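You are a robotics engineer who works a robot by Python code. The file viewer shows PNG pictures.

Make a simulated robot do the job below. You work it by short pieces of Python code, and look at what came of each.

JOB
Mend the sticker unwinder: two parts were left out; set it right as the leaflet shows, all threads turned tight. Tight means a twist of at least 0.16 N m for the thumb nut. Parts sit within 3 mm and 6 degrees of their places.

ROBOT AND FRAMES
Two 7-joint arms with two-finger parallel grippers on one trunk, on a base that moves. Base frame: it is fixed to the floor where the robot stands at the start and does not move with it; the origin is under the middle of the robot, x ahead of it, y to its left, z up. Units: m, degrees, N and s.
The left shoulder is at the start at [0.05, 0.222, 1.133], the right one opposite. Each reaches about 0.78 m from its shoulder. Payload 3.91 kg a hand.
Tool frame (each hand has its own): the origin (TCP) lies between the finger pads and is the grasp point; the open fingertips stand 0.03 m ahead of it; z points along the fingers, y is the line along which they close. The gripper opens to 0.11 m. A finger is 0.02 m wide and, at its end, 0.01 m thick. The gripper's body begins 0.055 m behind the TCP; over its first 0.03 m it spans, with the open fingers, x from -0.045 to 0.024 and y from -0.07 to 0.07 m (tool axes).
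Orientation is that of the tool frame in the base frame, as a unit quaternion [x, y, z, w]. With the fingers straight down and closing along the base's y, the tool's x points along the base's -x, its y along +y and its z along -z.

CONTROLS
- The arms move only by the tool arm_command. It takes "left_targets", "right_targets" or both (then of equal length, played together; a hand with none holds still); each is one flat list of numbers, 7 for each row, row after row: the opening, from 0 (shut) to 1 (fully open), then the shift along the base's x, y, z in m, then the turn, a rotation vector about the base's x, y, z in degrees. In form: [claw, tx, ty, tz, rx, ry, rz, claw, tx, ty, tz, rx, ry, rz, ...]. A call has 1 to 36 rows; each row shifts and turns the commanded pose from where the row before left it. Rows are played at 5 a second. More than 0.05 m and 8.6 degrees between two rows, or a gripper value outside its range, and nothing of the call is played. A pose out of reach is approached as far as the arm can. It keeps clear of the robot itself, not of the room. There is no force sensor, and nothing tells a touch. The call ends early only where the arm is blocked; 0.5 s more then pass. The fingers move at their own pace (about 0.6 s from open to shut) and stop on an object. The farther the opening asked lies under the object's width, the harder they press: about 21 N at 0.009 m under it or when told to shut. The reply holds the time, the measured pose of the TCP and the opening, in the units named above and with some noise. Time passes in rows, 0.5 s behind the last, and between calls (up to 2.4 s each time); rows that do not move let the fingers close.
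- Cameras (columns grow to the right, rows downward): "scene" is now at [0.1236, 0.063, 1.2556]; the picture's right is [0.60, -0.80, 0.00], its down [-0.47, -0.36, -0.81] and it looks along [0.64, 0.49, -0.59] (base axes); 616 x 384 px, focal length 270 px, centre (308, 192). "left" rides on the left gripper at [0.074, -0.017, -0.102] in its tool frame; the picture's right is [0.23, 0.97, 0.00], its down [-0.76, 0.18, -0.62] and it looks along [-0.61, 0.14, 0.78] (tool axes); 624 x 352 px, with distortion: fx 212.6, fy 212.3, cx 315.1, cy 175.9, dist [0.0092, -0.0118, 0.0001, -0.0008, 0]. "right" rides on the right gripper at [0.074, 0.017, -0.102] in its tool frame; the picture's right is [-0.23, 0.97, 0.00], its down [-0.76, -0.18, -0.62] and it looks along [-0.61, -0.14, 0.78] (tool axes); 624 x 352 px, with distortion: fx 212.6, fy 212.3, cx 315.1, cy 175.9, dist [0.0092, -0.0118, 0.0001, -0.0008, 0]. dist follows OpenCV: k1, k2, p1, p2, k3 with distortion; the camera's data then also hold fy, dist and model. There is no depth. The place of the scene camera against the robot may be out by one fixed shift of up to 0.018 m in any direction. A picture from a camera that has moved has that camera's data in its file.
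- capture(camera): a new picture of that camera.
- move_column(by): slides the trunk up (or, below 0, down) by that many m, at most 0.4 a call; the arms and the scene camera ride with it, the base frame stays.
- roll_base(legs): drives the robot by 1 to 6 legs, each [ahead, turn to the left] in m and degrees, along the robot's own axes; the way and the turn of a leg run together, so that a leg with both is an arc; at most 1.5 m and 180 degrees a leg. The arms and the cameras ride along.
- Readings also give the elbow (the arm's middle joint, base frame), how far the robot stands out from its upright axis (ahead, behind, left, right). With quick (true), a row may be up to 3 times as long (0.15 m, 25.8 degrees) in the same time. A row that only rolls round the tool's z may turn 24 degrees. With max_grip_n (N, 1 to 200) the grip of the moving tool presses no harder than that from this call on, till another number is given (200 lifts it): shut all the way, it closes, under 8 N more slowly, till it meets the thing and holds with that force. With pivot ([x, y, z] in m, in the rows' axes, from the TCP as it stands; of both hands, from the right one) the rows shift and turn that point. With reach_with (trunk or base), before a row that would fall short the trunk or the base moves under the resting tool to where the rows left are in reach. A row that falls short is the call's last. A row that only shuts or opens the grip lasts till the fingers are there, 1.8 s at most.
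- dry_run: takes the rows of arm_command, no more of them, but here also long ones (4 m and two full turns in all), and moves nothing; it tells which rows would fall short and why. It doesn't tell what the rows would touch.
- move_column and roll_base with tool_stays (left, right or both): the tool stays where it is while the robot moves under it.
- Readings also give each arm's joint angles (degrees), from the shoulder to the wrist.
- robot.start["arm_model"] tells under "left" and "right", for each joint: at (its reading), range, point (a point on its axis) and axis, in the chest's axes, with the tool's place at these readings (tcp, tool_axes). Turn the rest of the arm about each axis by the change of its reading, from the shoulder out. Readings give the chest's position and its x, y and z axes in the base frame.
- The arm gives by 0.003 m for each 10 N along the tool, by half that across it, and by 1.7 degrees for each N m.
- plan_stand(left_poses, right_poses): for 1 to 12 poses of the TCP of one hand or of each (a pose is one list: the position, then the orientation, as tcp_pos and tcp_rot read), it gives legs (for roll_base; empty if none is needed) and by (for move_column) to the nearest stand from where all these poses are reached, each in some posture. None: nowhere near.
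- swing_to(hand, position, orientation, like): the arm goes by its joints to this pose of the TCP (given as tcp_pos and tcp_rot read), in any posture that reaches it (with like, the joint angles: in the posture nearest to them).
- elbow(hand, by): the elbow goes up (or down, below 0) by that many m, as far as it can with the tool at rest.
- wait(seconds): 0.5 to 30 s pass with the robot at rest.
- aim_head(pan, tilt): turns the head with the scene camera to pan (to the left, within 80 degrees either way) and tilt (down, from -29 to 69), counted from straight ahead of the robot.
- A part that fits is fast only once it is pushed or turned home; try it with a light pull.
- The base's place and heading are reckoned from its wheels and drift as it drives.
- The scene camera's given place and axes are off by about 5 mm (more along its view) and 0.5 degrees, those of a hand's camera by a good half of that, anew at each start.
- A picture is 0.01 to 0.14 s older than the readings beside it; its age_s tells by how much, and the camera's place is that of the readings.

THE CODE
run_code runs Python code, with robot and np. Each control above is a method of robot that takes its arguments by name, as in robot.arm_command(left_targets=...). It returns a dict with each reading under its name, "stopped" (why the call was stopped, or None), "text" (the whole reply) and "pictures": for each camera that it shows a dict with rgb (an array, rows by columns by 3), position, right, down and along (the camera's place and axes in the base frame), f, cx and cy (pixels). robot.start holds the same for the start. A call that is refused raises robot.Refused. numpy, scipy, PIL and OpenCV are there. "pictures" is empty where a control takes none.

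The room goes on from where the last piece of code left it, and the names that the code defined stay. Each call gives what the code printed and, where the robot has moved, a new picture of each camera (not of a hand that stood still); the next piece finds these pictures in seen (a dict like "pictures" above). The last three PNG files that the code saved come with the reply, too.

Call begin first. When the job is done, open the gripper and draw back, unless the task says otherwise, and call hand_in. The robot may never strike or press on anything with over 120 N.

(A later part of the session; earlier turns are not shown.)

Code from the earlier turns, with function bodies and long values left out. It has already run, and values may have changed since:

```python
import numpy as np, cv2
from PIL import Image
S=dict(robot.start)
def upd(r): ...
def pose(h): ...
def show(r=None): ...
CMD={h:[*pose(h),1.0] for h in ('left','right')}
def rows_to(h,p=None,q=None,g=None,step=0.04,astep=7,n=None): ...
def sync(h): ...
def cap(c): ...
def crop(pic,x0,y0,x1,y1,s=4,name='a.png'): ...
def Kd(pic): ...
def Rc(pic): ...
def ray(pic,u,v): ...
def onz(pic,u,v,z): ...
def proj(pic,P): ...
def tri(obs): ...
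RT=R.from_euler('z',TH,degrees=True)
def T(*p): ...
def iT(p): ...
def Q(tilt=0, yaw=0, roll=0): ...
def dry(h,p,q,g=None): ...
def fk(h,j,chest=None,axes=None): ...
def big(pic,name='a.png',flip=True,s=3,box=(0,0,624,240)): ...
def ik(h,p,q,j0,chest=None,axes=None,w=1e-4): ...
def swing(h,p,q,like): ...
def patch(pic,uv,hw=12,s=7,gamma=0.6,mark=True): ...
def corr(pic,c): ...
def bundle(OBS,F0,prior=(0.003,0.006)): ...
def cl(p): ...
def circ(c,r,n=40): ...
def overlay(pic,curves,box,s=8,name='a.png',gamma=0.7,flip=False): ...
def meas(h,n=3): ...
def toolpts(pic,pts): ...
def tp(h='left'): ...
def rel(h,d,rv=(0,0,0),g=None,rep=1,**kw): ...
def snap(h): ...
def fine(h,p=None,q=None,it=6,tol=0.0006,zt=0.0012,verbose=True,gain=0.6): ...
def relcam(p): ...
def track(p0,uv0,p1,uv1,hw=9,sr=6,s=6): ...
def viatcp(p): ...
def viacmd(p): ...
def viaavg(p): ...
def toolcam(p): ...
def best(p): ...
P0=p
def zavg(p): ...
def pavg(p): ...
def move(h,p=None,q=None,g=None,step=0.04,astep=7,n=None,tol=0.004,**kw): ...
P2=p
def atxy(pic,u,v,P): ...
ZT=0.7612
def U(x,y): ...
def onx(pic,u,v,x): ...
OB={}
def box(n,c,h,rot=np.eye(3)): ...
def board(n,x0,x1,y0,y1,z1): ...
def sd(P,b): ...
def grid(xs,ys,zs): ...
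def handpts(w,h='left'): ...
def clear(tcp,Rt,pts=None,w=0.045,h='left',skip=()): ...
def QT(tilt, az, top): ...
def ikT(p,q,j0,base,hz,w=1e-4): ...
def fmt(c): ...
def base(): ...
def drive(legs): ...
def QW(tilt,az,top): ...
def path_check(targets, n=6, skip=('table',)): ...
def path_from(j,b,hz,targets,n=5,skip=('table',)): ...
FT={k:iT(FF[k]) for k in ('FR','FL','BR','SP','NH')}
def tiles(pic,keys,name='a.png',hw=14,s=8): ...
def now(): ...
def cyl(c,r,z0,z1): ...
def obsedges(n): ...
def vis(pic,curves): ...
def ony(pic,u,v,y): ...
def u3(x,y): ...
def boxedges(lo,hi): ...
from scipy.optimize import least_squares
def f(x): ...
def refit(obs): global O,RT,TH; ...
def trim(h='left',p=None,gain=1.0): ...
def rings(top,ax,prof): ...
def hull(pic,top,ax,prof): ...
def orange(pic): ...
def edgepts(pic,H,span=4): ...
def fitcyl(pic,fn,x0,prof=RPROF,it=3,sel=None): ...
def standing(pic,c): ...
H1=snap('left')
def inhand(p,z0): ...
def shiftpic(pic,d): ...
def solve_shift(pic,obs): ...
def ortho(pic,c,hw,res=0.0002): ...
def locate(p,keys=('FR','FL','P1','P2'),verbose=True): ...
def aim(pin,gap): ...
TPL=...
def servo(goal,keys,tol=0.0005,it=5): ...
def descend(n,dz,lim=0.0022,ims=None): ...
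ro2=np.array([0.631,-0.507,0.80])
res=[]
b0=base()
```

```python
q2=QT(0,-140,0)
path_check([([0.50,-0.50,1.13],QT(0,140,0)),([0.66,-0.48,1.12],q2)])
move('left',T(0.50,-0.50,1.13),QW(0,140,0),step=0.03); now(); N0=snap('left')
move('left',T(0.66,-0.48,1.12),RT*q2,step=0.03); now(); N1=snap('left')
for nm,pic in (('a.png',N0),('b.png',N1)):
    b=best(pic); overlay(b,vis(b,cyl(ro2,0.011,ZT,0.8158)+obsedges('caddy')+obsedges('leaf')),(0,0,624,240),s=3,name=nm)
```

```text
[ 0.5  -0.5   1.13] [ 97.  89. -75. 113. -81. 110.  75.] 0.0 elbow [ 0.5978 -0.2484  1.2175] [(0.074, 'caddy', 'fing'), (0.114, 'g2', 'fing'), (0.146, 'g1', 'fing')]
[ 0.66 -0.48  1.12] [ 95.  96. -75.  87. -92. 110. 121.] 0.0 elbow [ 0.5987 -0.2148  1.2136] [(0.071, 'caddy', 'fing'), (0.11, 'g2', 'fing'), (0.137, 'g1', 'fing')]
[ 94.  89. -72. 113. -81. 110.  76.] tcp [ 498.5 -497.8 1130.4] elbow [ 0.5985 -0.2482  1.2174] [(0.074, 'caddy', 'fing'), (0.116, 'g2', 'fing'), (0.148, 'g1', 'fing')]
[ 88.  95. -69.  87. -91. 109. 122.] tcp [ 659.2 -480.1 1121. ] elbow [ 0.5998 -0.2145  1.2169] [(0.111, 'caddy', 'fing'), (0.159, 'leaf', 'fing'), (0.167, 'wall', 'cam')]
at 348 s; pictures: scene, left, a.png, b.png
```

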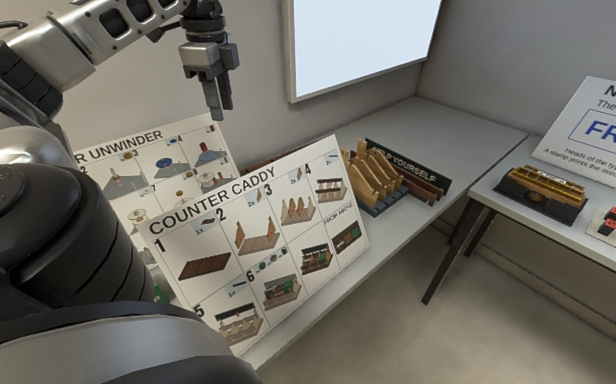

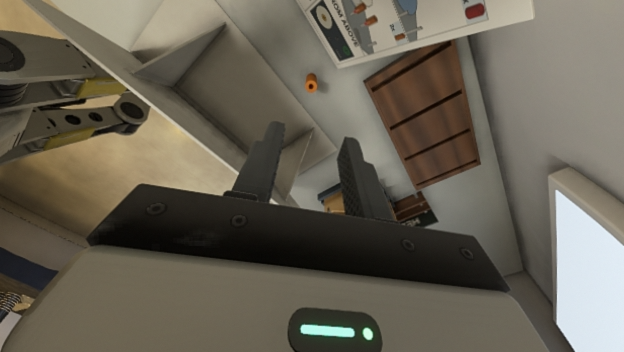

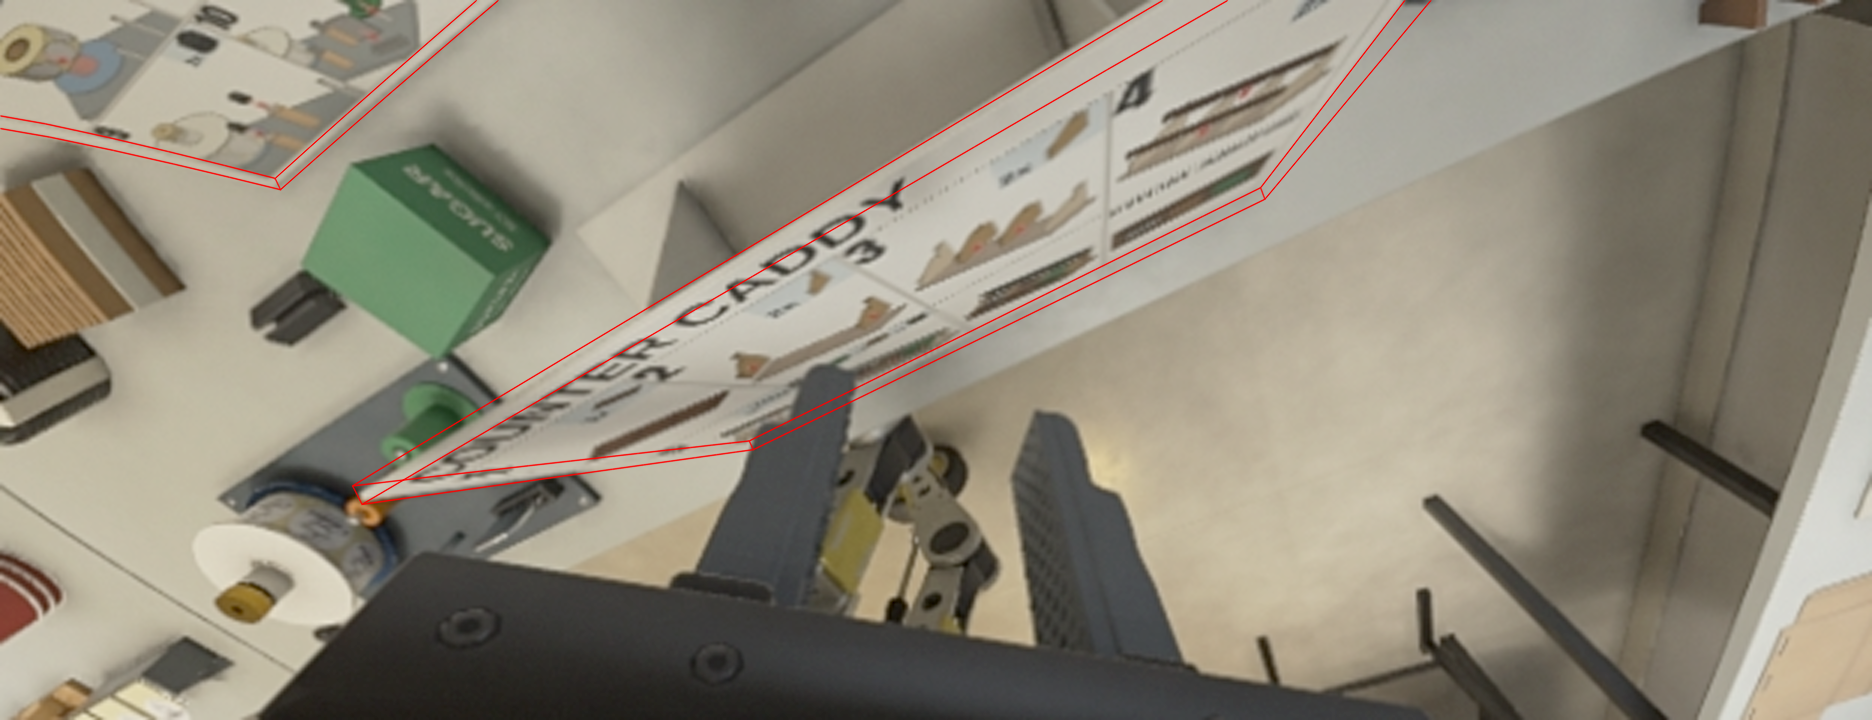

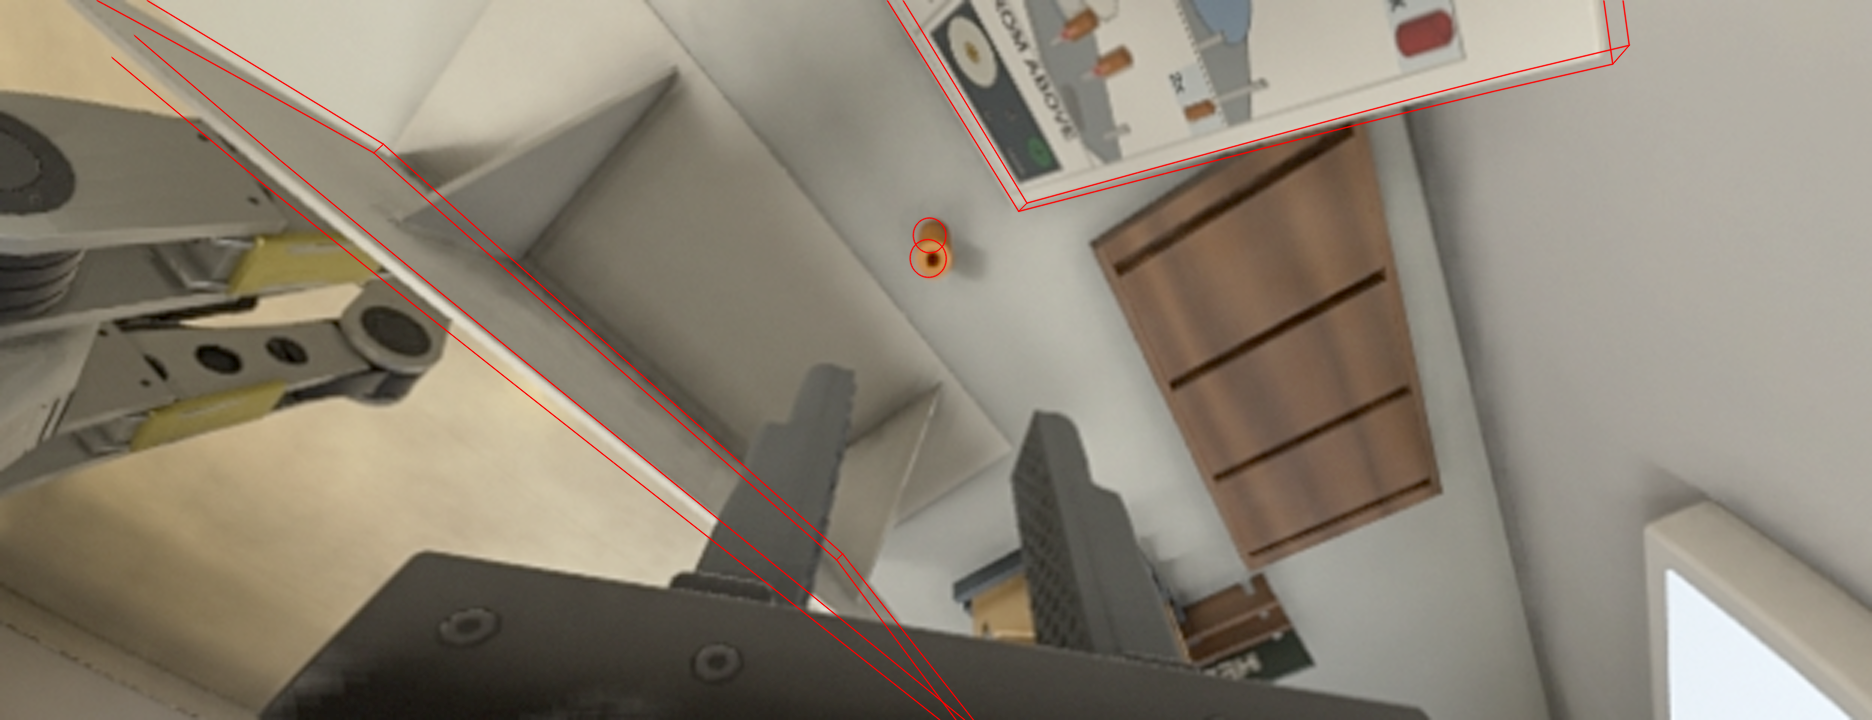

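```python
RL=0.0546; RPROF=[(0,0.0102),(0.0008,0.011),(RL-0.0008,0.011),(RL,0.0102)]; ZR=ZT+RL
def standing(pic,c): 
    x,e,E=fitcyl(pic,lambda x:(T(x[0],x[1],ZR),[0,0,-1]),[c[0],c[1],0],prof=RPROF); print('roller at',x,'rms',round(e,2),len(E)); return x[:2]
def minclear():
    t,Rt,pts,_=fk('left',S['left_joint angles']); M=RT.inv().as_matrix(); return clear(iT(t),M@Rt,iT(pts),w=S['left_width'],skip=('table',))[0][0]
r2=standing(best(N1),ro2)
for wp in [(0.70,r2[1],1.04),(0.685,r2[1],0.97),(0.668,r2[1],0.91),(0.65,r2[1],0.868)]:
    move('left',T(wp),step=0.02); now()
    assert minclear()>0.028
p=snap('left'); r2=standing(best(p),r2); print(pavg(p))
overlay(best(p),cyl(r2,0.011,ZT,ZR),(240,70,400,210),s=6);
```

```text
roller at [ 0.6348 -0.5068 -0.0008] rms 0.56 35
[ 80.  91. -76.  74. -91.  94. 113.] tcp [ 700.6 -508.3 1040.6] elbow [ 0.5994 -0.2386  1.2117] [(0.085, 'leaf', 'fing'), (0.108, 'caddy', 'body'), (0.126, 'wall', 'cam')]
[ 72.  91. -82.  78. -88.  80. 117.] tcp [ 683.7 -508.7  968.9] elbow [ 0.5996 -0.2376  1.2078] [(0.062, 'caddy', 'body'), (0.063, 'leaf', 'fing'), (0.13, 'g2', 'body')]
[ 65.  89. -86.  79. -86.  69. 120.] tcp [ 667.8 -506.7  910.7] elbow [ 0.5988 -0.2457  1.2007] [(0.045, 'caddy', 'body'), (0.049, 'leaf', 'fing'), (0.11, 'g2', 'body')]
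[ 61.  86. -89.  80. -86.  62. 123.] tcp [ 649.9 -507.7  866.9] elbow [ 0.5972 -0.2577  1.191 ] [(0.042, 'leaf', 'fing'), (0.044, 'caddy', 'body'), (0.09, 'g2', 'body')]
roller at [ 0.6339 -0.5089  0.0001] rms 0.37 84
[ 0.6515 -0.5067  0.8674]
at 354 s; pictures: scene, left, a.png
```

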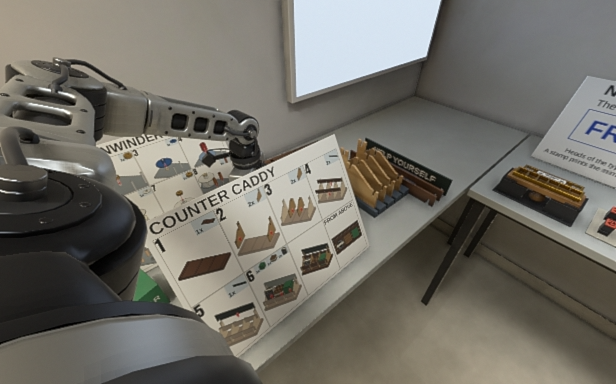

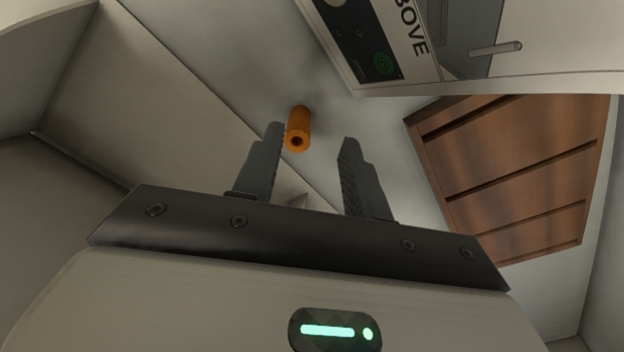

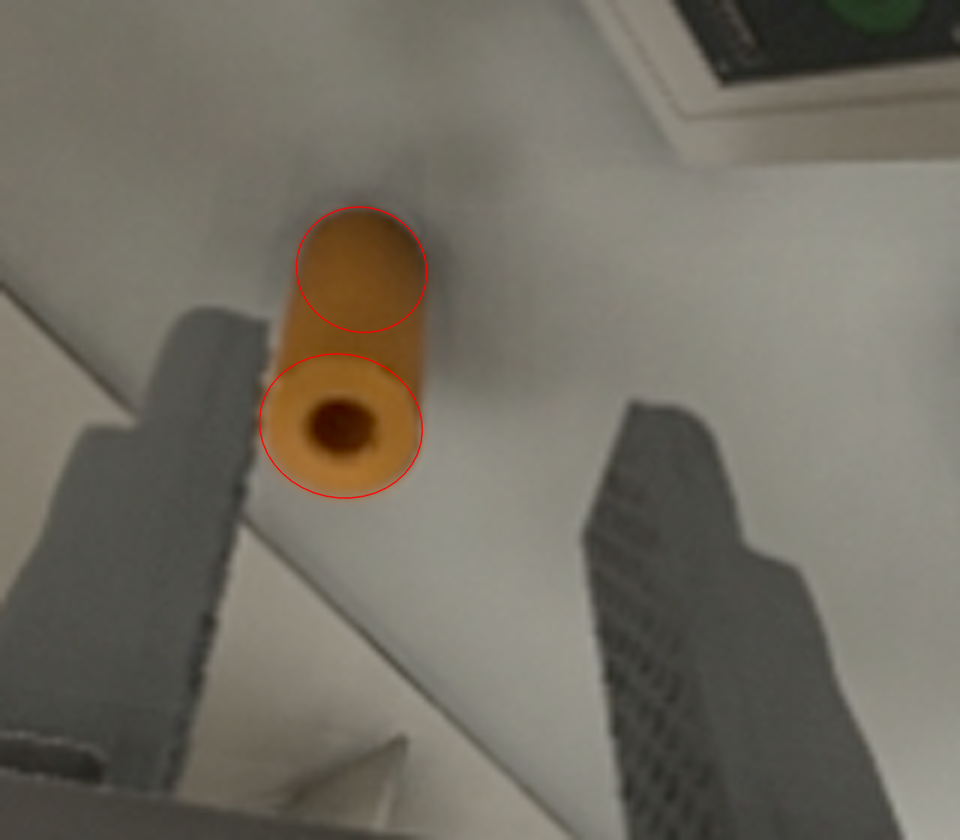

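```python
move('left',T(r2[0],r2[1],0.853),step=0.008); now(); p=snap('left'); rr=standing(best(p),r2); d=rr-pavg(p)[:2]; print('roller minus tcp',d*1000)
assert np.linalg.norm(d)<0.005
move('left',T(r2[0]+0.5*d[0],r2[1]+0.5*d[1],0.821),step=0.008); now(); p=snap('left'); rr=standing(best(p),r2); d=rr-pavg(p)[:2]; print('roller minus tcp',d*1000,pavg(p))
overlay(best(p),cyl(rr,0.011,ZT,ZR),(240,70,400,210),s=6);
```

```text
[ 60.  86. -90.  82. -88.  60. 126.] tcp [ 633.9 -508.3  853.7] elbow [ 0.5966 -0.2612  1.1875] [(0.036, 'caddy', 'body'), (0.05, 'leaf', 'fing'), (0.075, 'g2', 'body')]
roller at [ 0.6338 -0.5092  0.    ] rms 0.27 91
roller minus tcp [-0.4962 -1.8505]
[ 56.  82. -91.  78. -87.  55. 125.] tcp [ 634.5 -507.6  821.5] elbow [ 0.5931 -0.2753  1.1745] [(0.034, 'leaf', 'fing'), (0.037, 'caddy', 'fore'), (0.07, 'g2', 'body')]
roller at [ 0.6341 -0.5083  0.0001] rms 0.32 112
roller minus tcp [-0.2201 -0.5953] [ 0.6343 -0.5077  0.8214]
at 357 s; pictures: scene, left, a.png
```

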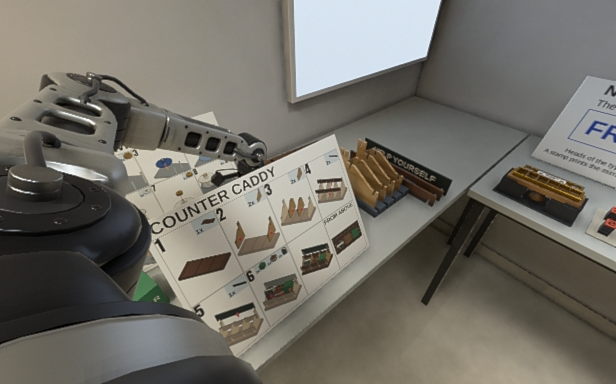

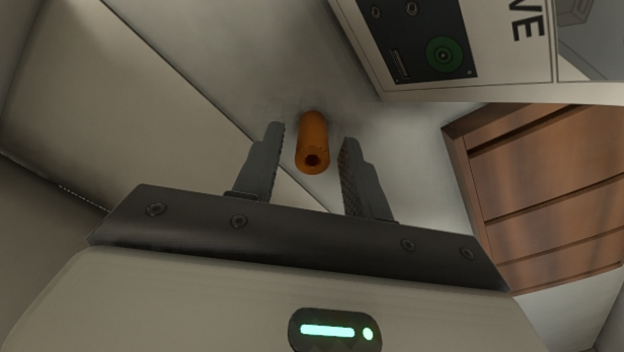

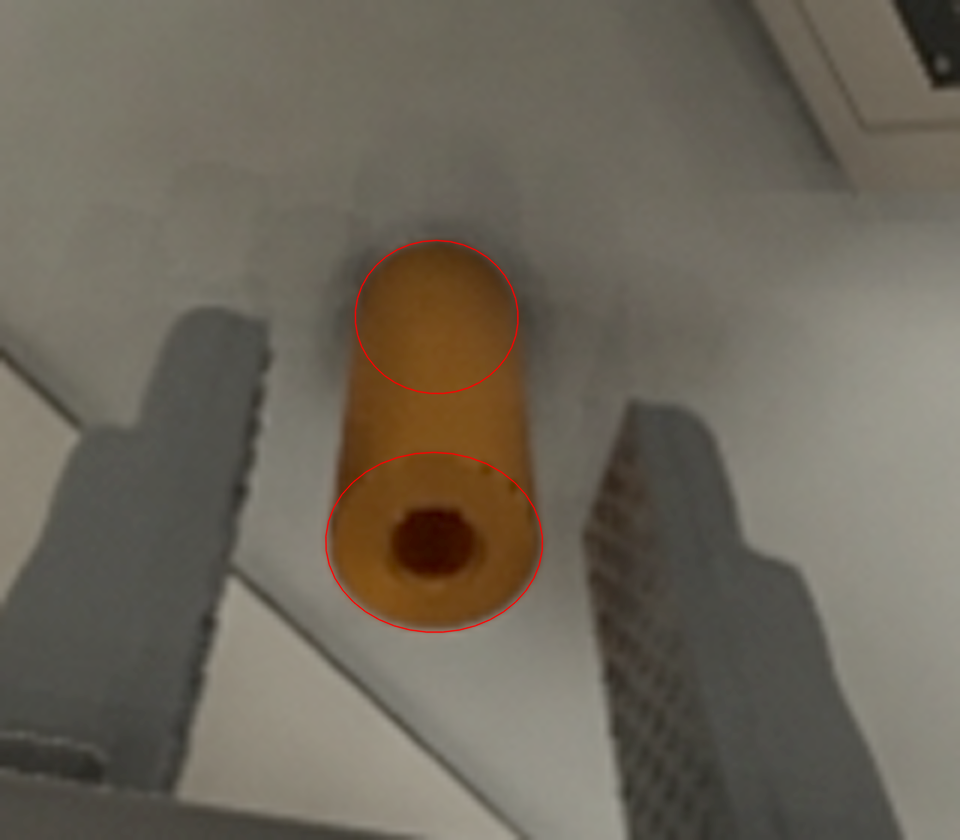

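```python
rel('left',(0,0,0),g=0.27); rel('left',(0,0,0),g=0,max_grip_n=7); rel('left',(0,0,0),g=0,max_grip_n=200); J0=snap('left'); print(J0['w'],pavg(J0),(J0['q']*(RT*q2).inv()).as_rotvec(degrees=True))
assert J0['w']>0.018
for wp in [(0.638,r2[1],0.84),(0.65,r2[1],0.868),(0.668,r2[1],0.91),(0.685,r2[1],0.97),(0.70,r2[1],1.04),(0.68,-0.49,1.135)]:
    move('left',T(wp),step=0.02); now(); assert minclear()>0.028
J1=snap('left'); print(J1['w'])
Image.fromarray(np.hstack([overlay(x,[],(280,90,350,190),s=7,name=None) for x in (H1,J0,J1)])).save('a.png')
```

```text
0.0209 [ 0.6344 -0.5077  0.8214] [0.     0.     0.1462]
[ 58.  84. -90.  80. -87.  58. 125.] tcp [ 638.2 -506.8  840.9] elbow [ 0.5954 -0.2664  1.1825] [(0.041, 'caddy', 'wrist'), (0.045, 'leaf', 'fing'), (0.077, 'g2', 'body')]
[ 60.  86. -88.  80. -87.  62. 123.] tcp [ 648.9 -507.3  868.6] elbow [ 0.5974 -0.2571  1.1909] [(0.043, 'caddy', 'body'), (0.049, 'leaf', 'fing'), (0.09, 'g2', 'body')]
[ 63.  89. -84.  79. -86.  70. 120.] tcp [ 667.3 -507.8  911.2] elbow [ 0.5988 -0.2461  1.2004] [(0.044, 'caddy', 'body'), (0.055, 'leaf', 'fing'), (0.109, 'g2', 'body')]
[ 67.  92. -77.  78. -87.  80. 117.] tcp [ 682.7 -506.6  971.9] elbow [ 0.5996 -0.2358  1.2091] [(0.061, 'caddy', 'body'), (0.07, 'leaf', 'fing'), (0.13, 'g2', 'body')]
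[ 72.  91. -69.  75. -91.  94. 114.] tcp [ 698.8 -508.4 1041.2] elbow [ 0.5995 -0.2373  1.2127] [(0.092, 'leaf', 'fing'), (0.106, 'caddy', 'body'), (0.129, 'wall', 'cam')]
[ 80.  92. -57.  79. -94. 112. 117.] tcp [ 679.2 -488.2 1136.3] elbow [ 0.5996 -0.232   1.2189] [(0.123, 'caddy', 'upper'), (0.147, 'wall', 'cam'), (0.154, 'leaf', 'fing')]
0.0209
at 367 s; pictures: scene, left, a.png
```

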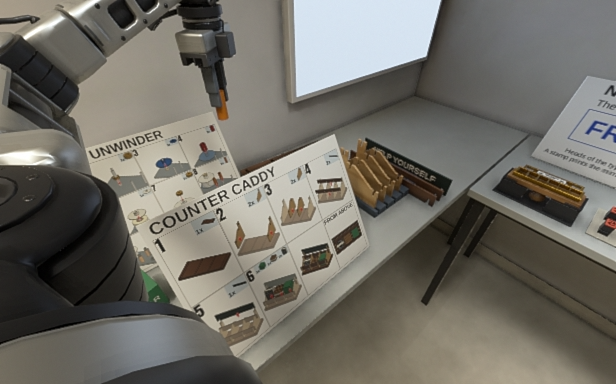

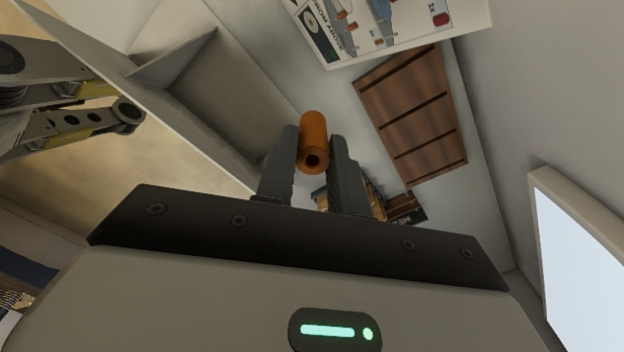

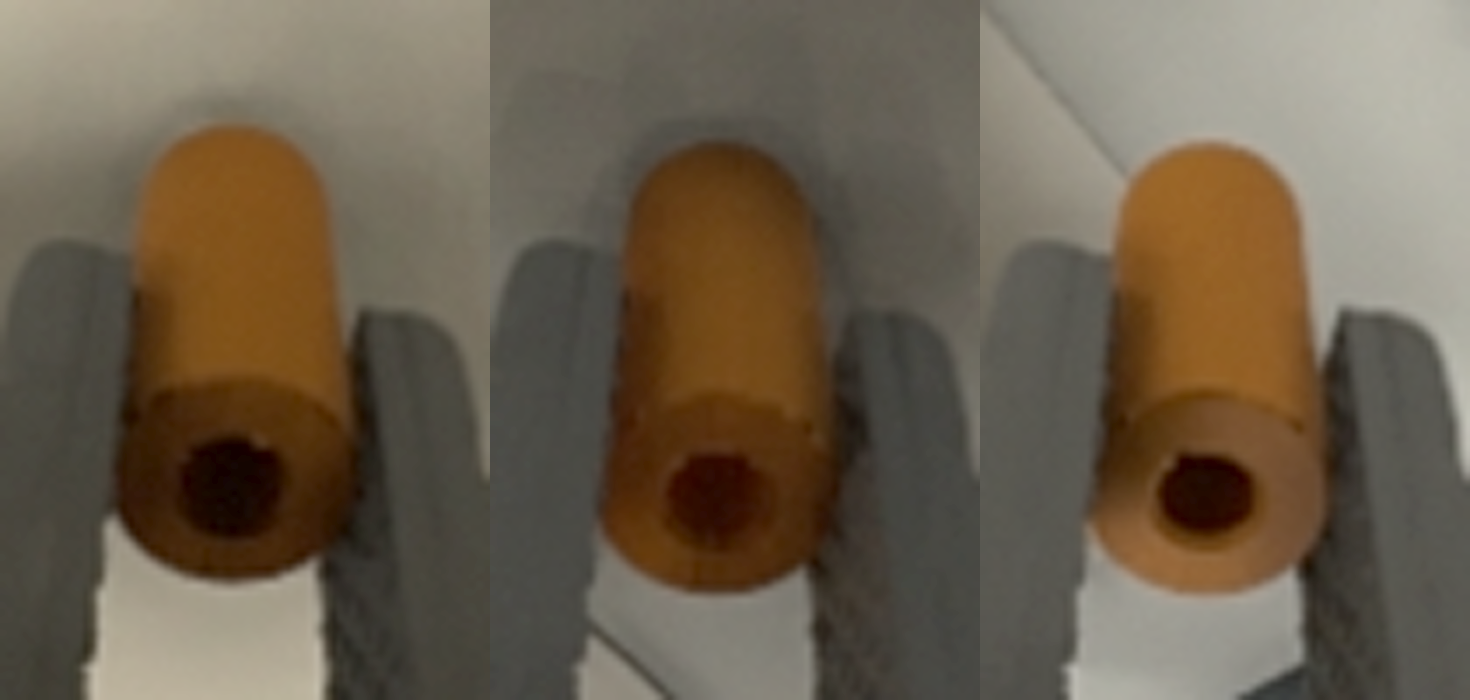

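```python
move('left',T(0.50,-0.50,1.13),QW(0,140,0),step=0.03); now()
move('left',T(0.31,-0.53,1.13),QW(0,89,0),step=0.03); now()
b0=base(); drive([[0,-78-b0[2]]]); b0=base(); drive([[-0.178,0]]); b0=base(); drive([[0,-b0[2]]]); now()
upd(robot.aim_head(pan=5,tilt=42)); show()
```

```text
[ 77.  89. -54. 113. -81. 111.  76.] tcp [ 501.  -499.  1130.3] elbow [ 0.5986 -0.2493  1.2154] [(0.074, 'caddy', 'fing'), (0.118, 'g2', 'fing'), (0.154, 'g1', 'fing')]
[ 95.  59. -73. 120. -77. 107.  62.] tcp [ 310.9 -532.1 1131.9] elbow [ 0.5469 -0.3922  1.2318] [(0.134, 'caddy', 'upper'), (0.151, 'g1', 'upper'), (0.204, 'g2', 'fing')]
base [  0.0792  -0.1724 -78.036 ] None
base [  0.0457   0.0079 -77.836 ] None
base [ 0.0441  0.0067 -0.336 ] None
[ 95.  59. -72. 120. -77. 107.  63.] tcp [ 403.9  238.6 1131. ] elbow [0.262  0.4736 1.2304] [(0.224, 'reel', 'fing'), (0.307, 'cup', 'fing'), (0.308, 'pins', 'fing')]
left [0.4147 0.5552 1.131 ] z [ 0.001 -0.004 -1.   ] y [ 0.35  -0.937  0.004] w 0.0209 j [94.7, 59.0, -72.4, 119.5, -76.7, 107.3, 62.6]
right [0.555  0.0624 1.1335] z [-0.004 -0.003 -1.   ] y [-0.322  0.947 -0.001] w 0.1101 j [111.0, 72.8, -88.0, 127.3, -71.3, 103.7, -121.1]
base [0.1616, 0.2099, 20.6] chest [0.1601, 0.2093, 1.2105] stopped None t 382.1
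at 382 s; pictures: scene, right, left
```

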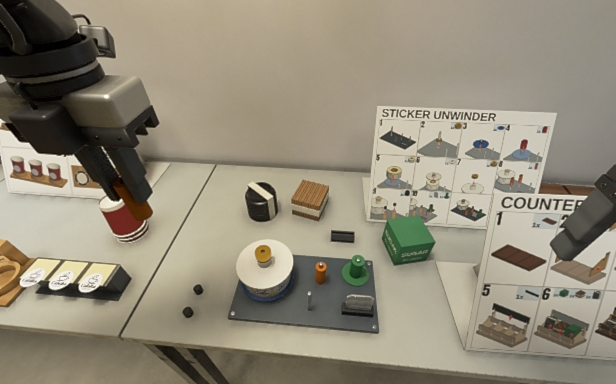

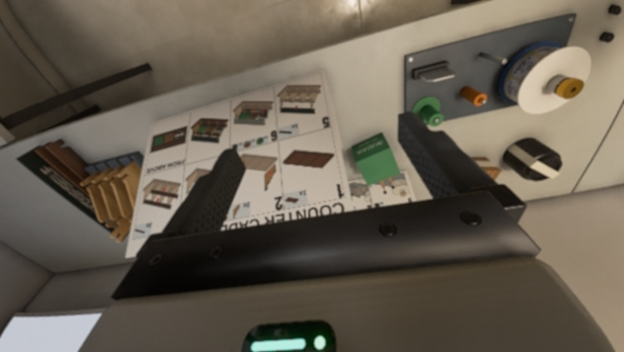

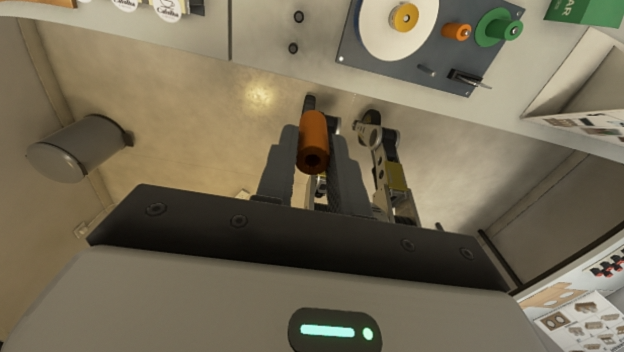

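```python
r=upd(robot.move_column(by=-0.05)); sync('left'); sync('right')
move('left',T(0.44,0.14,1.03),QW(0,90,0),astep=8); move('left',T(0.44,0.04,0.98),Q(0),astep=8); now(); trim()
def bottom(p,zb):
    tc=toolcam(p); prof=[(0,0.011),(0.02-0.0008,0.011),(0.02,0.0102)]
    v0=proj(tc,[0,0,zb])[0,1]; x=np.zeros(2)
    for i in range(3):
        E=edgepts(tc,hull(tc,[x[0],x[1],zb-0.02],[0,0,1],prof)); E=E[E[:,1]<v0+3]
        def f(x):
            H=hull(tc,[x[0],x[1],zb-0.02],[0,0,1],prof).reshape(-1,1,2); return np.array([cv2.pointPolygonTest(H,(float(u),float(v)),True) for u,v in E])
        s=least_squares(f,x,loss='soft_l1',f_scale=0.3,x_scale=0.001,jac=lambda x:np.stack([(f(x+np.eye(2)[k]*2e-4)-f(x-np.eye(2)[k]*2e-4))/4e-4 for k in range(2)],1)); x=s.x
    print('bottom',x*1000,np.sqrt(np.mean(s.fun**2)),len(E)); return x
b1=bottom(H1,0.0585); ZB=0.8214-ZT
obs=[]; PS=[]
for pp in [(0.44,0.035,0.965),(0.432,0.026,0.955),(0.436,0.031,0.947)]:
    move('left',T(pp)); p=snap('left'); PS.append(p); b2=bottom(p,ZB); locate(p,('FR','FL','P1'))
keys=['FR','FL','P1','SP']
Image.fromarray(np.vstack([np.hstack([patch(best(z),proj(best(z),T(FT[k]))[0],12,10,0.7) for k in keys]) for z in PS])).save('a.png')
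```

```text
[ 85.  22. -83. 103. -93.  96. -99.] tcp [442.3  40.  979.3] elbow [0.3765 0.3186 1.1401] [(0.07, 'reel', 'fing'), (0.108, 'pins', 'fing'), (0.196, 'sugar', 'fing')]
trim [-1.6 -0.1  0.6] [-0.02  0.11 -0.04]
bottom [2.3008 0.2519] 0.2627827668803029 36
bottom [-0.3903  0.5021] 0.2594200644815894 30
[('FR', 0.43, [2.6, 0.8]), ('FL', 0.98, [-1.2, 1.4]), ('P1', 0.97, [-0.8, 1.0])] shift [ 1.2 -1.  -0.8] rms 0.09 tcp [439.5  33.6 963.9]
OFF [-0.0034 -0.0001  0.0028] 0.12233590492318384
bottom [-0.4385  0.2229] 0.29832597496765423 32
[('FR', 0.42, [2.6, 1.0]), ('FL', 0.98, [-1.2, 3.0]), ('P1', 0.93, [-0.2, 2.0])] shift [ 1.2 -1.8 -2.1] rms 0.21 tcp [429.8  23.9 955.3]
OFF [-0.0046 -0.0008  0.0006] 0.1931163429450769
bottom [-0.3871  0.2866] 0.40108497066679083 32
[('FR', 0.43, [2.6, 1.0]), ('FL', 0.98, [-1.8, 1.6]), ('P1', 0.94, [-1.0, 1.2])] shift [ 1.6 -1.1 -1.1] rms 0.21 tcp [433.9  29.6 946.4]
at 397 s; pictures: scene, right, left, a.png
```

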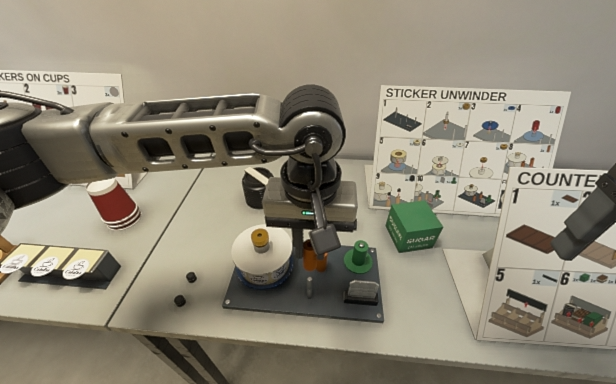

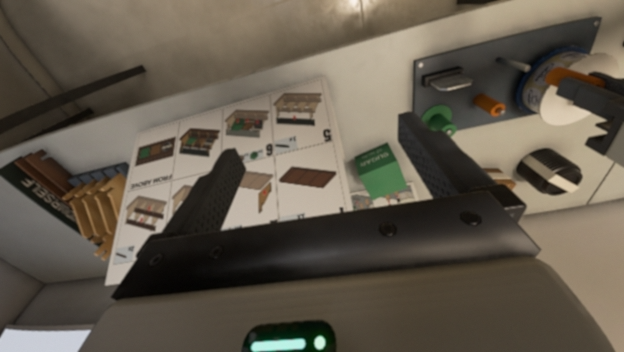

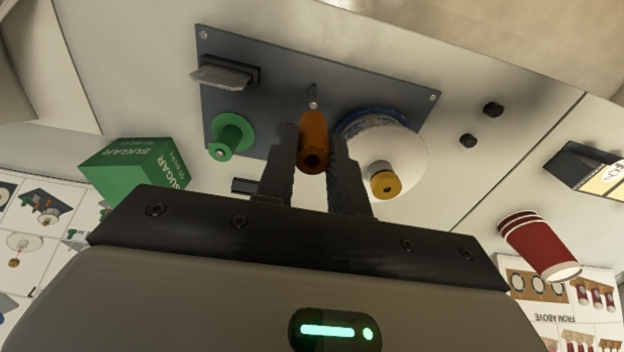

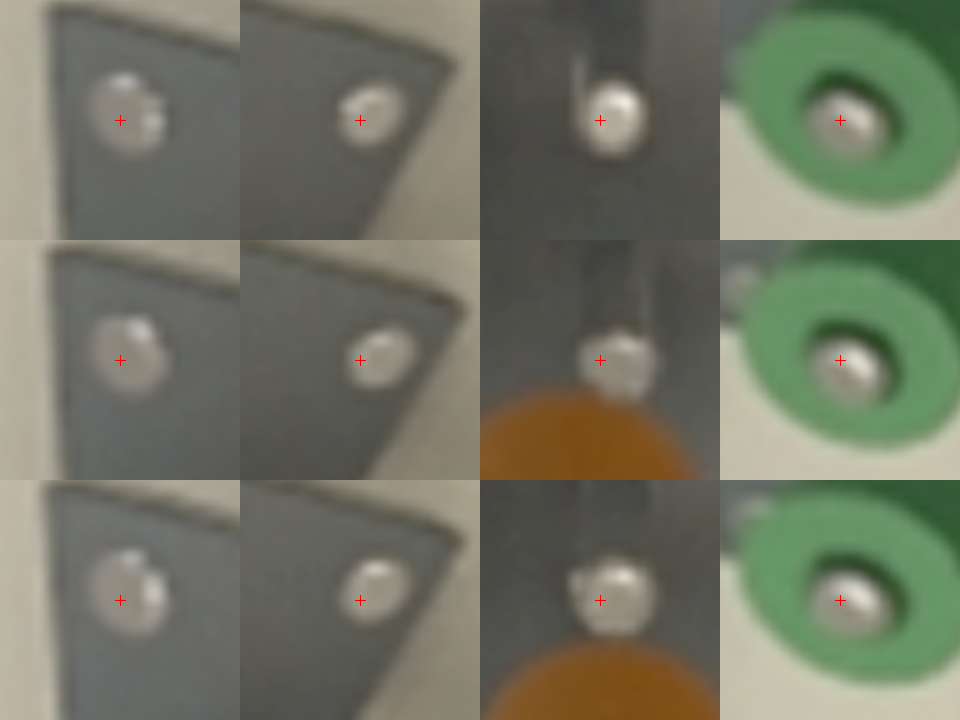

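```python
pk=[[(127,114),(371,114),(610,117),(851,117)],[(128,355),(381,357),(617,365),(853,364)],[(128,594),(375,591),(613,597),(857,601)]]
obs=[]
for i,z in enumerate(PS):
    for j,k in enumerate(keys):
        obs.append((k,best(z),proj(best(z),T(FT[k]))[0]+(np.array(pk[i][j])-[240*j+120,240*i+120])/10))
refit(obs)
REF2=[]
for i,z in enumerate(PS):
    d,e=solve_shift(best(z),[(k,uv) for k,pic,uv in obs[4*i:4*i+4]]); print(d*1000,e); REF2.append(shiftpic(best(z),d))
for k,hw in dict(FR=0.011,FL=0.012,SP=0.010).items(): TPL[k]=np.mean([np.log(np.maximum(ortho(r,FT[k],hw),0)+10) for r in REF2],0)
BOT=np.array([-0.0009,0.0008,ZB])
move('left',T(*aim('P1',0.045))); trim(); p=snap('left'); t,pc=locate(p,('FR','FL','SP','P1')); print('want',aim('P1',0.045)*1000)
move('left',T(*aim('P1',0.004)),step=0.012)
p,pc,t=servo(aim('P1',0.004),('FR','FL','SP'))
overlay(pc,[circ(T(FT['P1']),0.004),circ(T(*FT['P1'][:2],0.7735),0.004)]+[toolpts({'tcp':T(t),'q':p['q']},[BOT+[0,0,-0.001],BOT+[0,0,0.001]])],(280,75,350,185),s=9);
```

```text
shift at P1 [-0.0007  0.0013  0.    ] dTH 0.12617521409169535 rms 0.3777419247026091
[ 0.0724  0.3003 -0.1096] 0.15535792615039776
[ 0.1944 -0.3785 -1.6227] 0.22596333233110977
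[ 0.1961 -0.0368 -0.3349] 0.2665994015502142
trim [ 2.7  0.6 -0.8] [-0.02  0.11 -0.16]
[('FR', 0.99, [-0.2, -0.8]), ('FL', 0.99, [-0.6, -1.2]), ('SP', 0.98, [-0.4, -0.6]), ('P1', 0.96, [-0.8, -1.0])] shift [0.4 0.9 0.4] rms 0.17 tcp [436.6  29.8 945. ]
want [435.2  29.7 944.9]
[('FR', 0.98, [0.4, 0.6]), ('FL', 0.98, [0.0, 0.6]), ('SP', 0.98, [0.4, 0.6])] shift [-0.2 -0.7 -0.1] rms 0.13 tcp [436.8  30.  903.9]
  err [ 1.6  0.3 -0. ] ang [-0.02 -0.11  0.03]
[('FR', 0.98, [0.4, -0.4]), ('FL', 0.98, [0.0, -1.0]), ('SP', 0.98, [0.2, -0.4])] shift [-0.4  0.5  0.4] rms 0.14 tcp [435.8  29.9 903.8]
  err [ 0.6  0.2 -0.1] ang [-0.02 -0.11  0.03]
[('FR', 0.98, [0.2, 0.4]), ('FL', 0.98, [0.0, 0.2]), ('SP', 0.97, [0.2, 0.2])] shift [-0.2 -0.3  0. ] rms 0.09 tcp [435.8  30.  902.7]
  err [ 0.6  0.3 -1.2] ang [-0.02 -0.11  0.03]
[('FR', 0.98, [-0.4, 0.4]), ('FL', 0.98, [-0.6, 0.0]), ('SP', 0.98, [-0.4, 0.4])] shift [ 0.4 -0.3  0.2] rms 0.09 tcp [434.8  29.9 903.9]
  err [-0.4  0.2 -0. ] ang [-0.02 -0.11  0.03]
at 404 s; pictures: scene, left, a.png
```

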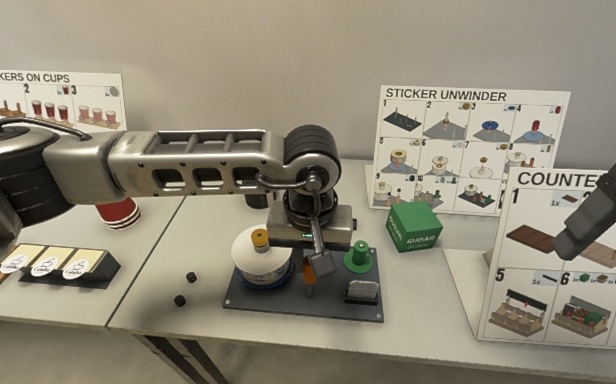

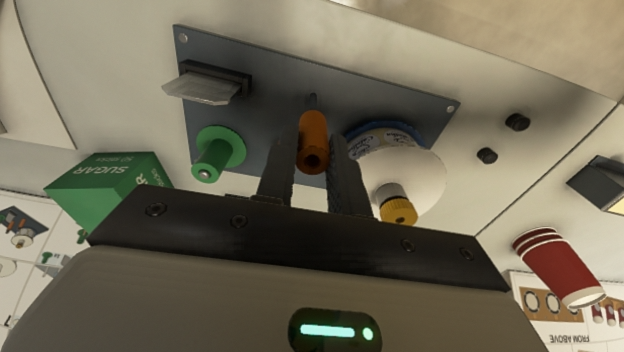

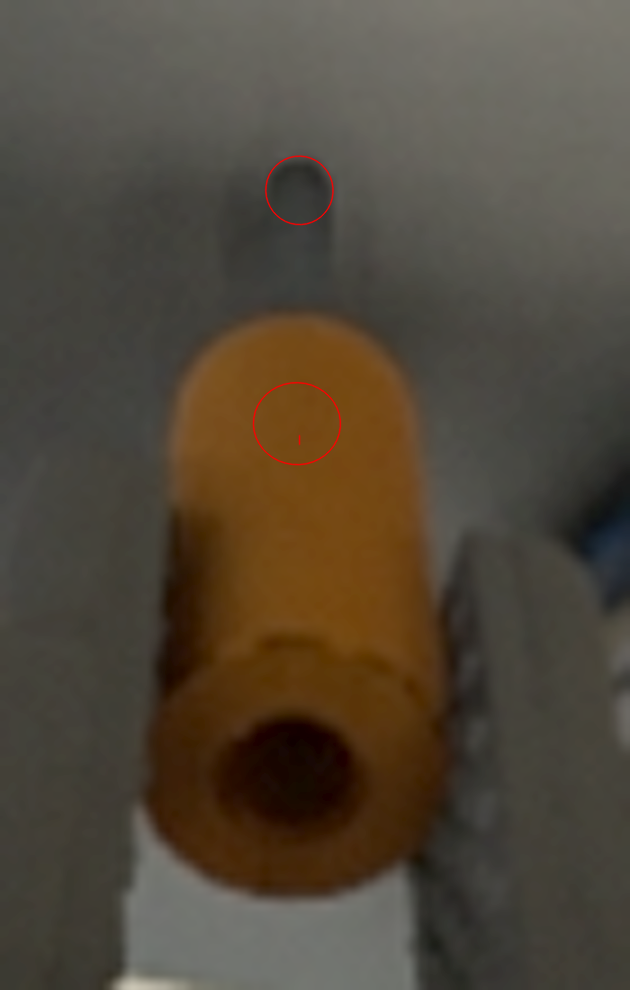

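```python
ims=[]
p=descend(6,0.002,ims=ims)
if zavg(p)<0.8935:
    p=descend(9,0.006,ims=ims); t,_=locate(p,('FR','FL','SP'))
    if zavg(p)<0.842: p=descend(6,0.0015,lim=0.0015,ims=ims)
Image.fromarray(np.hstack(ims[1::3]+ims[-1:])).save('b.png')
```

```text
cmd [434.8  29.9 901.9] meas [434.5  30.1 901.3] lag -0.5
cmd [434.8  29.9 899.9] meas [435.9  29.8 899.8] lag -0.1
cmd [434.8  29.9 897.9] meas [435.1  29.9 897.9] lag 0.1
cmd [434.8  29.9 895.9] meas [435.4  29.4 895.2] lag -0.6
cmd [434.8  29.9 893.9] meas [434.5  29.6 894.8] lag 0.9
cmd [434.8  29.9 891.9] meas [435.8  29.8 891.5] lag -0.4
cmd [434.8  29.9 885.9] meas [435.2  30.4 886.4] lag 0.5
cmd [434.8  29.9 879.9] meas [434.9  29.4 881.4] lag 1.6
cmd [434.8  29.9 873.9] meas [434.6  29.6 875. ] lag 1.2
cmd [434.8  29.9 867.9] meas [434.   30.2 868.5] lag 0.7
cmd [434.8  29.9 861.9] meas [435.4  30.1 862.9] lag 1.1
cmd [434.8  29.9 855.9] meas [434.3  30.4 855.2] lag -0.6
cmd [434.8  29.9 849.9] meas [434.9  30.2 849.7] lag -0.1
cmd [434.8  29.9 843.9] meas [434.8  30.8 843.7] lag -0.1
cmd [434.8  29.9 837.9] meas [435.4  30.1 838. ] lag 0.2
[('FR', 0.92, [-0.2, 1.2]), ('FL', 0.9, [-0.2, -0.4])] shift [-0.1 -0.6  0.9] rms 0.01 tcp [435.3  29.6 839. ]
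cmd [434.8  29.9 836.4] meas [435.   30.3 835.5] lag -0.9
cmd [434.8  29.9 834.9] meas [435.5  30.3 835.6] lag 0.7
cmd [434.8  29.9 833.4] meas [435.6  30.4 833.8] lag 0.5
cmd [434.8  29.9 831.9] meas [435.9  30.  833.6] lag 1.8
lagging
at 425 s; pictures: scene, left, b.png
```

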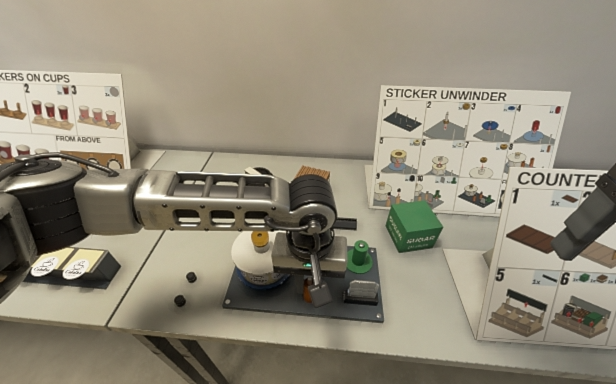

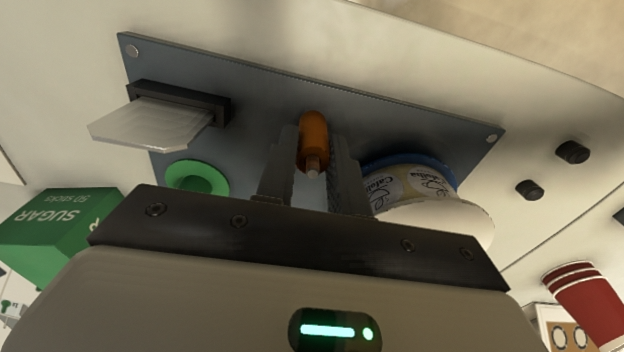

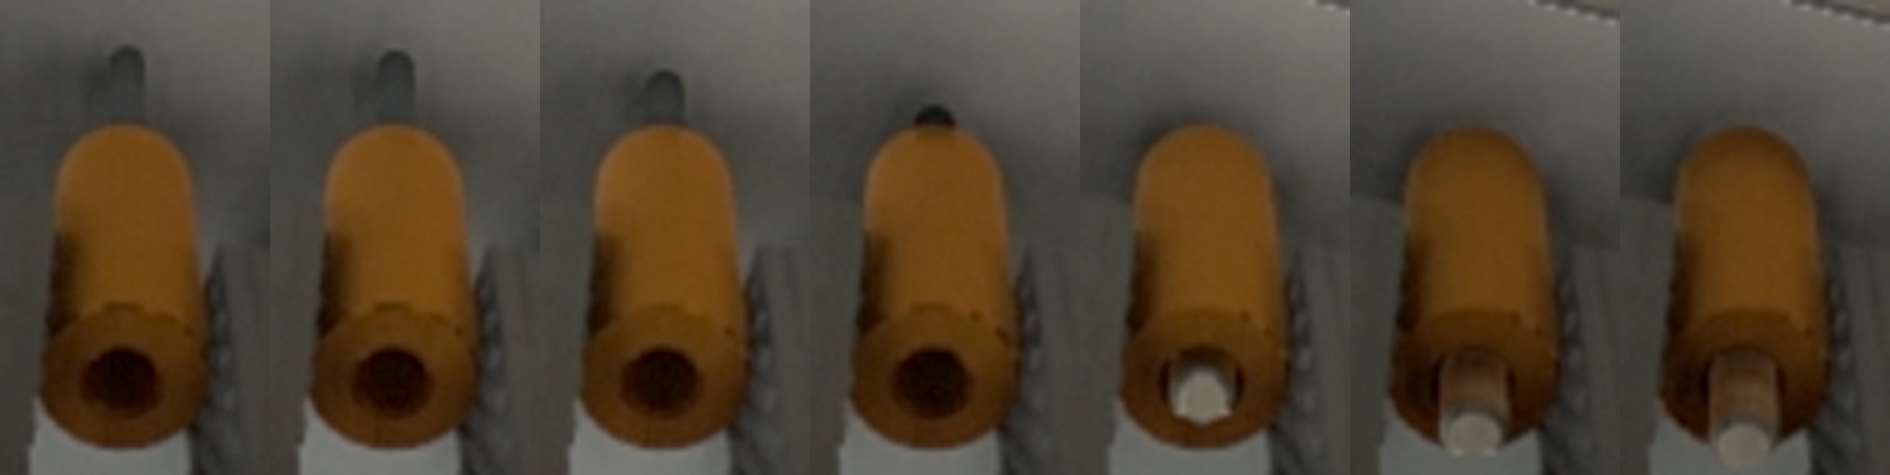

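```python
rel('left',(0,0,0.0015)); rel('left',(0,0,0),g=0.3); move('left',CMD['left'][0]+[0,0,0.06],step=0.015); move('left',T(0.44,0.03,0.95),Q(0),g=0.34)
CH=0.8472-0.831; ZC=ZT+CH
k2=np.array([0.4603,0.275])
move('left',T(k2[0],k2[1],0.95)); move('left',T(k2[0],k2[1],0.83),step=0.025); trim(); pa=snap('left')
move('left',T(k2[0],k2[1],0.812),step=0.01); pb=snap('left'); print(pavg(pb)); now()
def capcurves(c,z=None):
    z=ZC if z is None else z
    return [circ(T(c[0],c[1],z),0.0055),circ(T(c[0],c[1],z-0.003),0.0085),circ(T(c[0],c[1],z-CH),0.0085)]
Image.fromarray(np.hstack([overlay(best(x),capcurves(k2),(280,100,350,170),s=10,name=None,gamma=0.55) for x in (pa,pb)])).save('a.png')
```

```text
OFF [-0.0042 -0.0011 -0.0002] 0.32956451077254845
trim [-2.2  1.9 -0.4] [0.  0.  0.2]
[0.4578 0.277  0.8105]
[  66.   57.  -90.  102. -107.   73. -132.] tcp [457.9 276.7 810.3] elbow [0.2595 0.4667 1.0907] [(0.023, 'reel', 'body'), (0.116, 'cup', 'body'), (0.163, 'pins', 'body')]
at 438 s; pictures: scene, left, a.png
```

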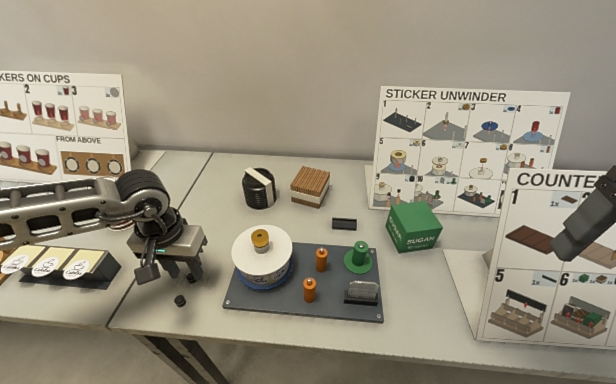

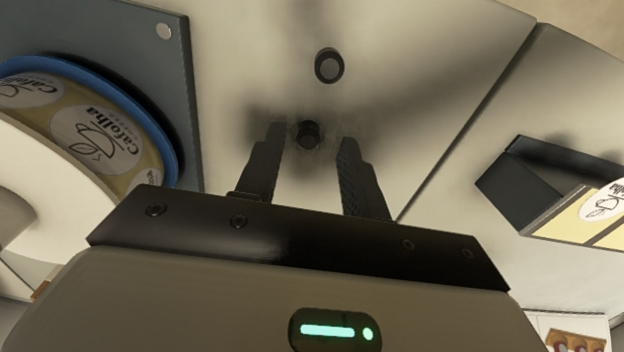

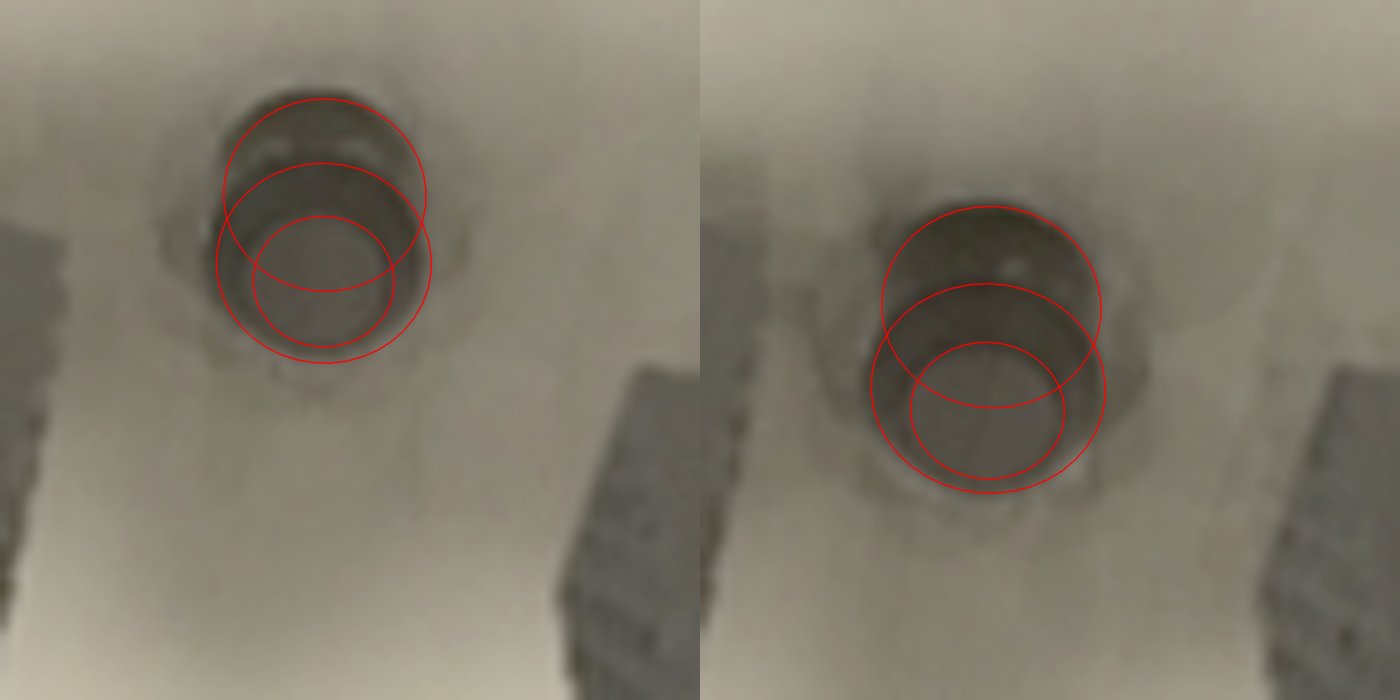

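```python
k2=np.array([0.4599,0.2745])
def settle(goal,n=3,tol=0.0008):
    for i in range(n):
        p=snap('left'); e=np.array(goal)-pavg(p); print('off',np.round(-e*1000,1))
        if np.linalg.norm(e)<tol or i==n-1: break
        rel('left',0.75*e)
    CMD['left'][0]=T(*goal); return p
move('left',T(k2[0],k2[1],0.80),step=0.008); settle([k2[0],k2[1],0.80])
move('left',T(k2[0],k2[1],0.793),step=0.004); p=settle([k2[0],k2[1],0.793])
def toolcap(dz=0,c=(0,0)): return [circ([c[0],c[1],0.0138+dz],0.0055),circ([c[0],c[1],0.0168+dz],0.0085),circ([c[0],c[1],0.030+dz],0.0085)]
Image.fromarray(np.hstack([overlay(toolcam(x),toolcap(dz),(285,115,345,175),s=10,name=None,gamma=0.55) for x,dz in ((P0,0),(P2,0),(p,0.0018))])).save('a.png')
```

```text
off [-1.4  1.5 -0.8]
off [-1.2 -0.1  0.2]
off [-0.4 -0.3 -0.9]
off [ 0.3 -0.3  0.3]
at 442 s; pictures: scene, left, a.png
```

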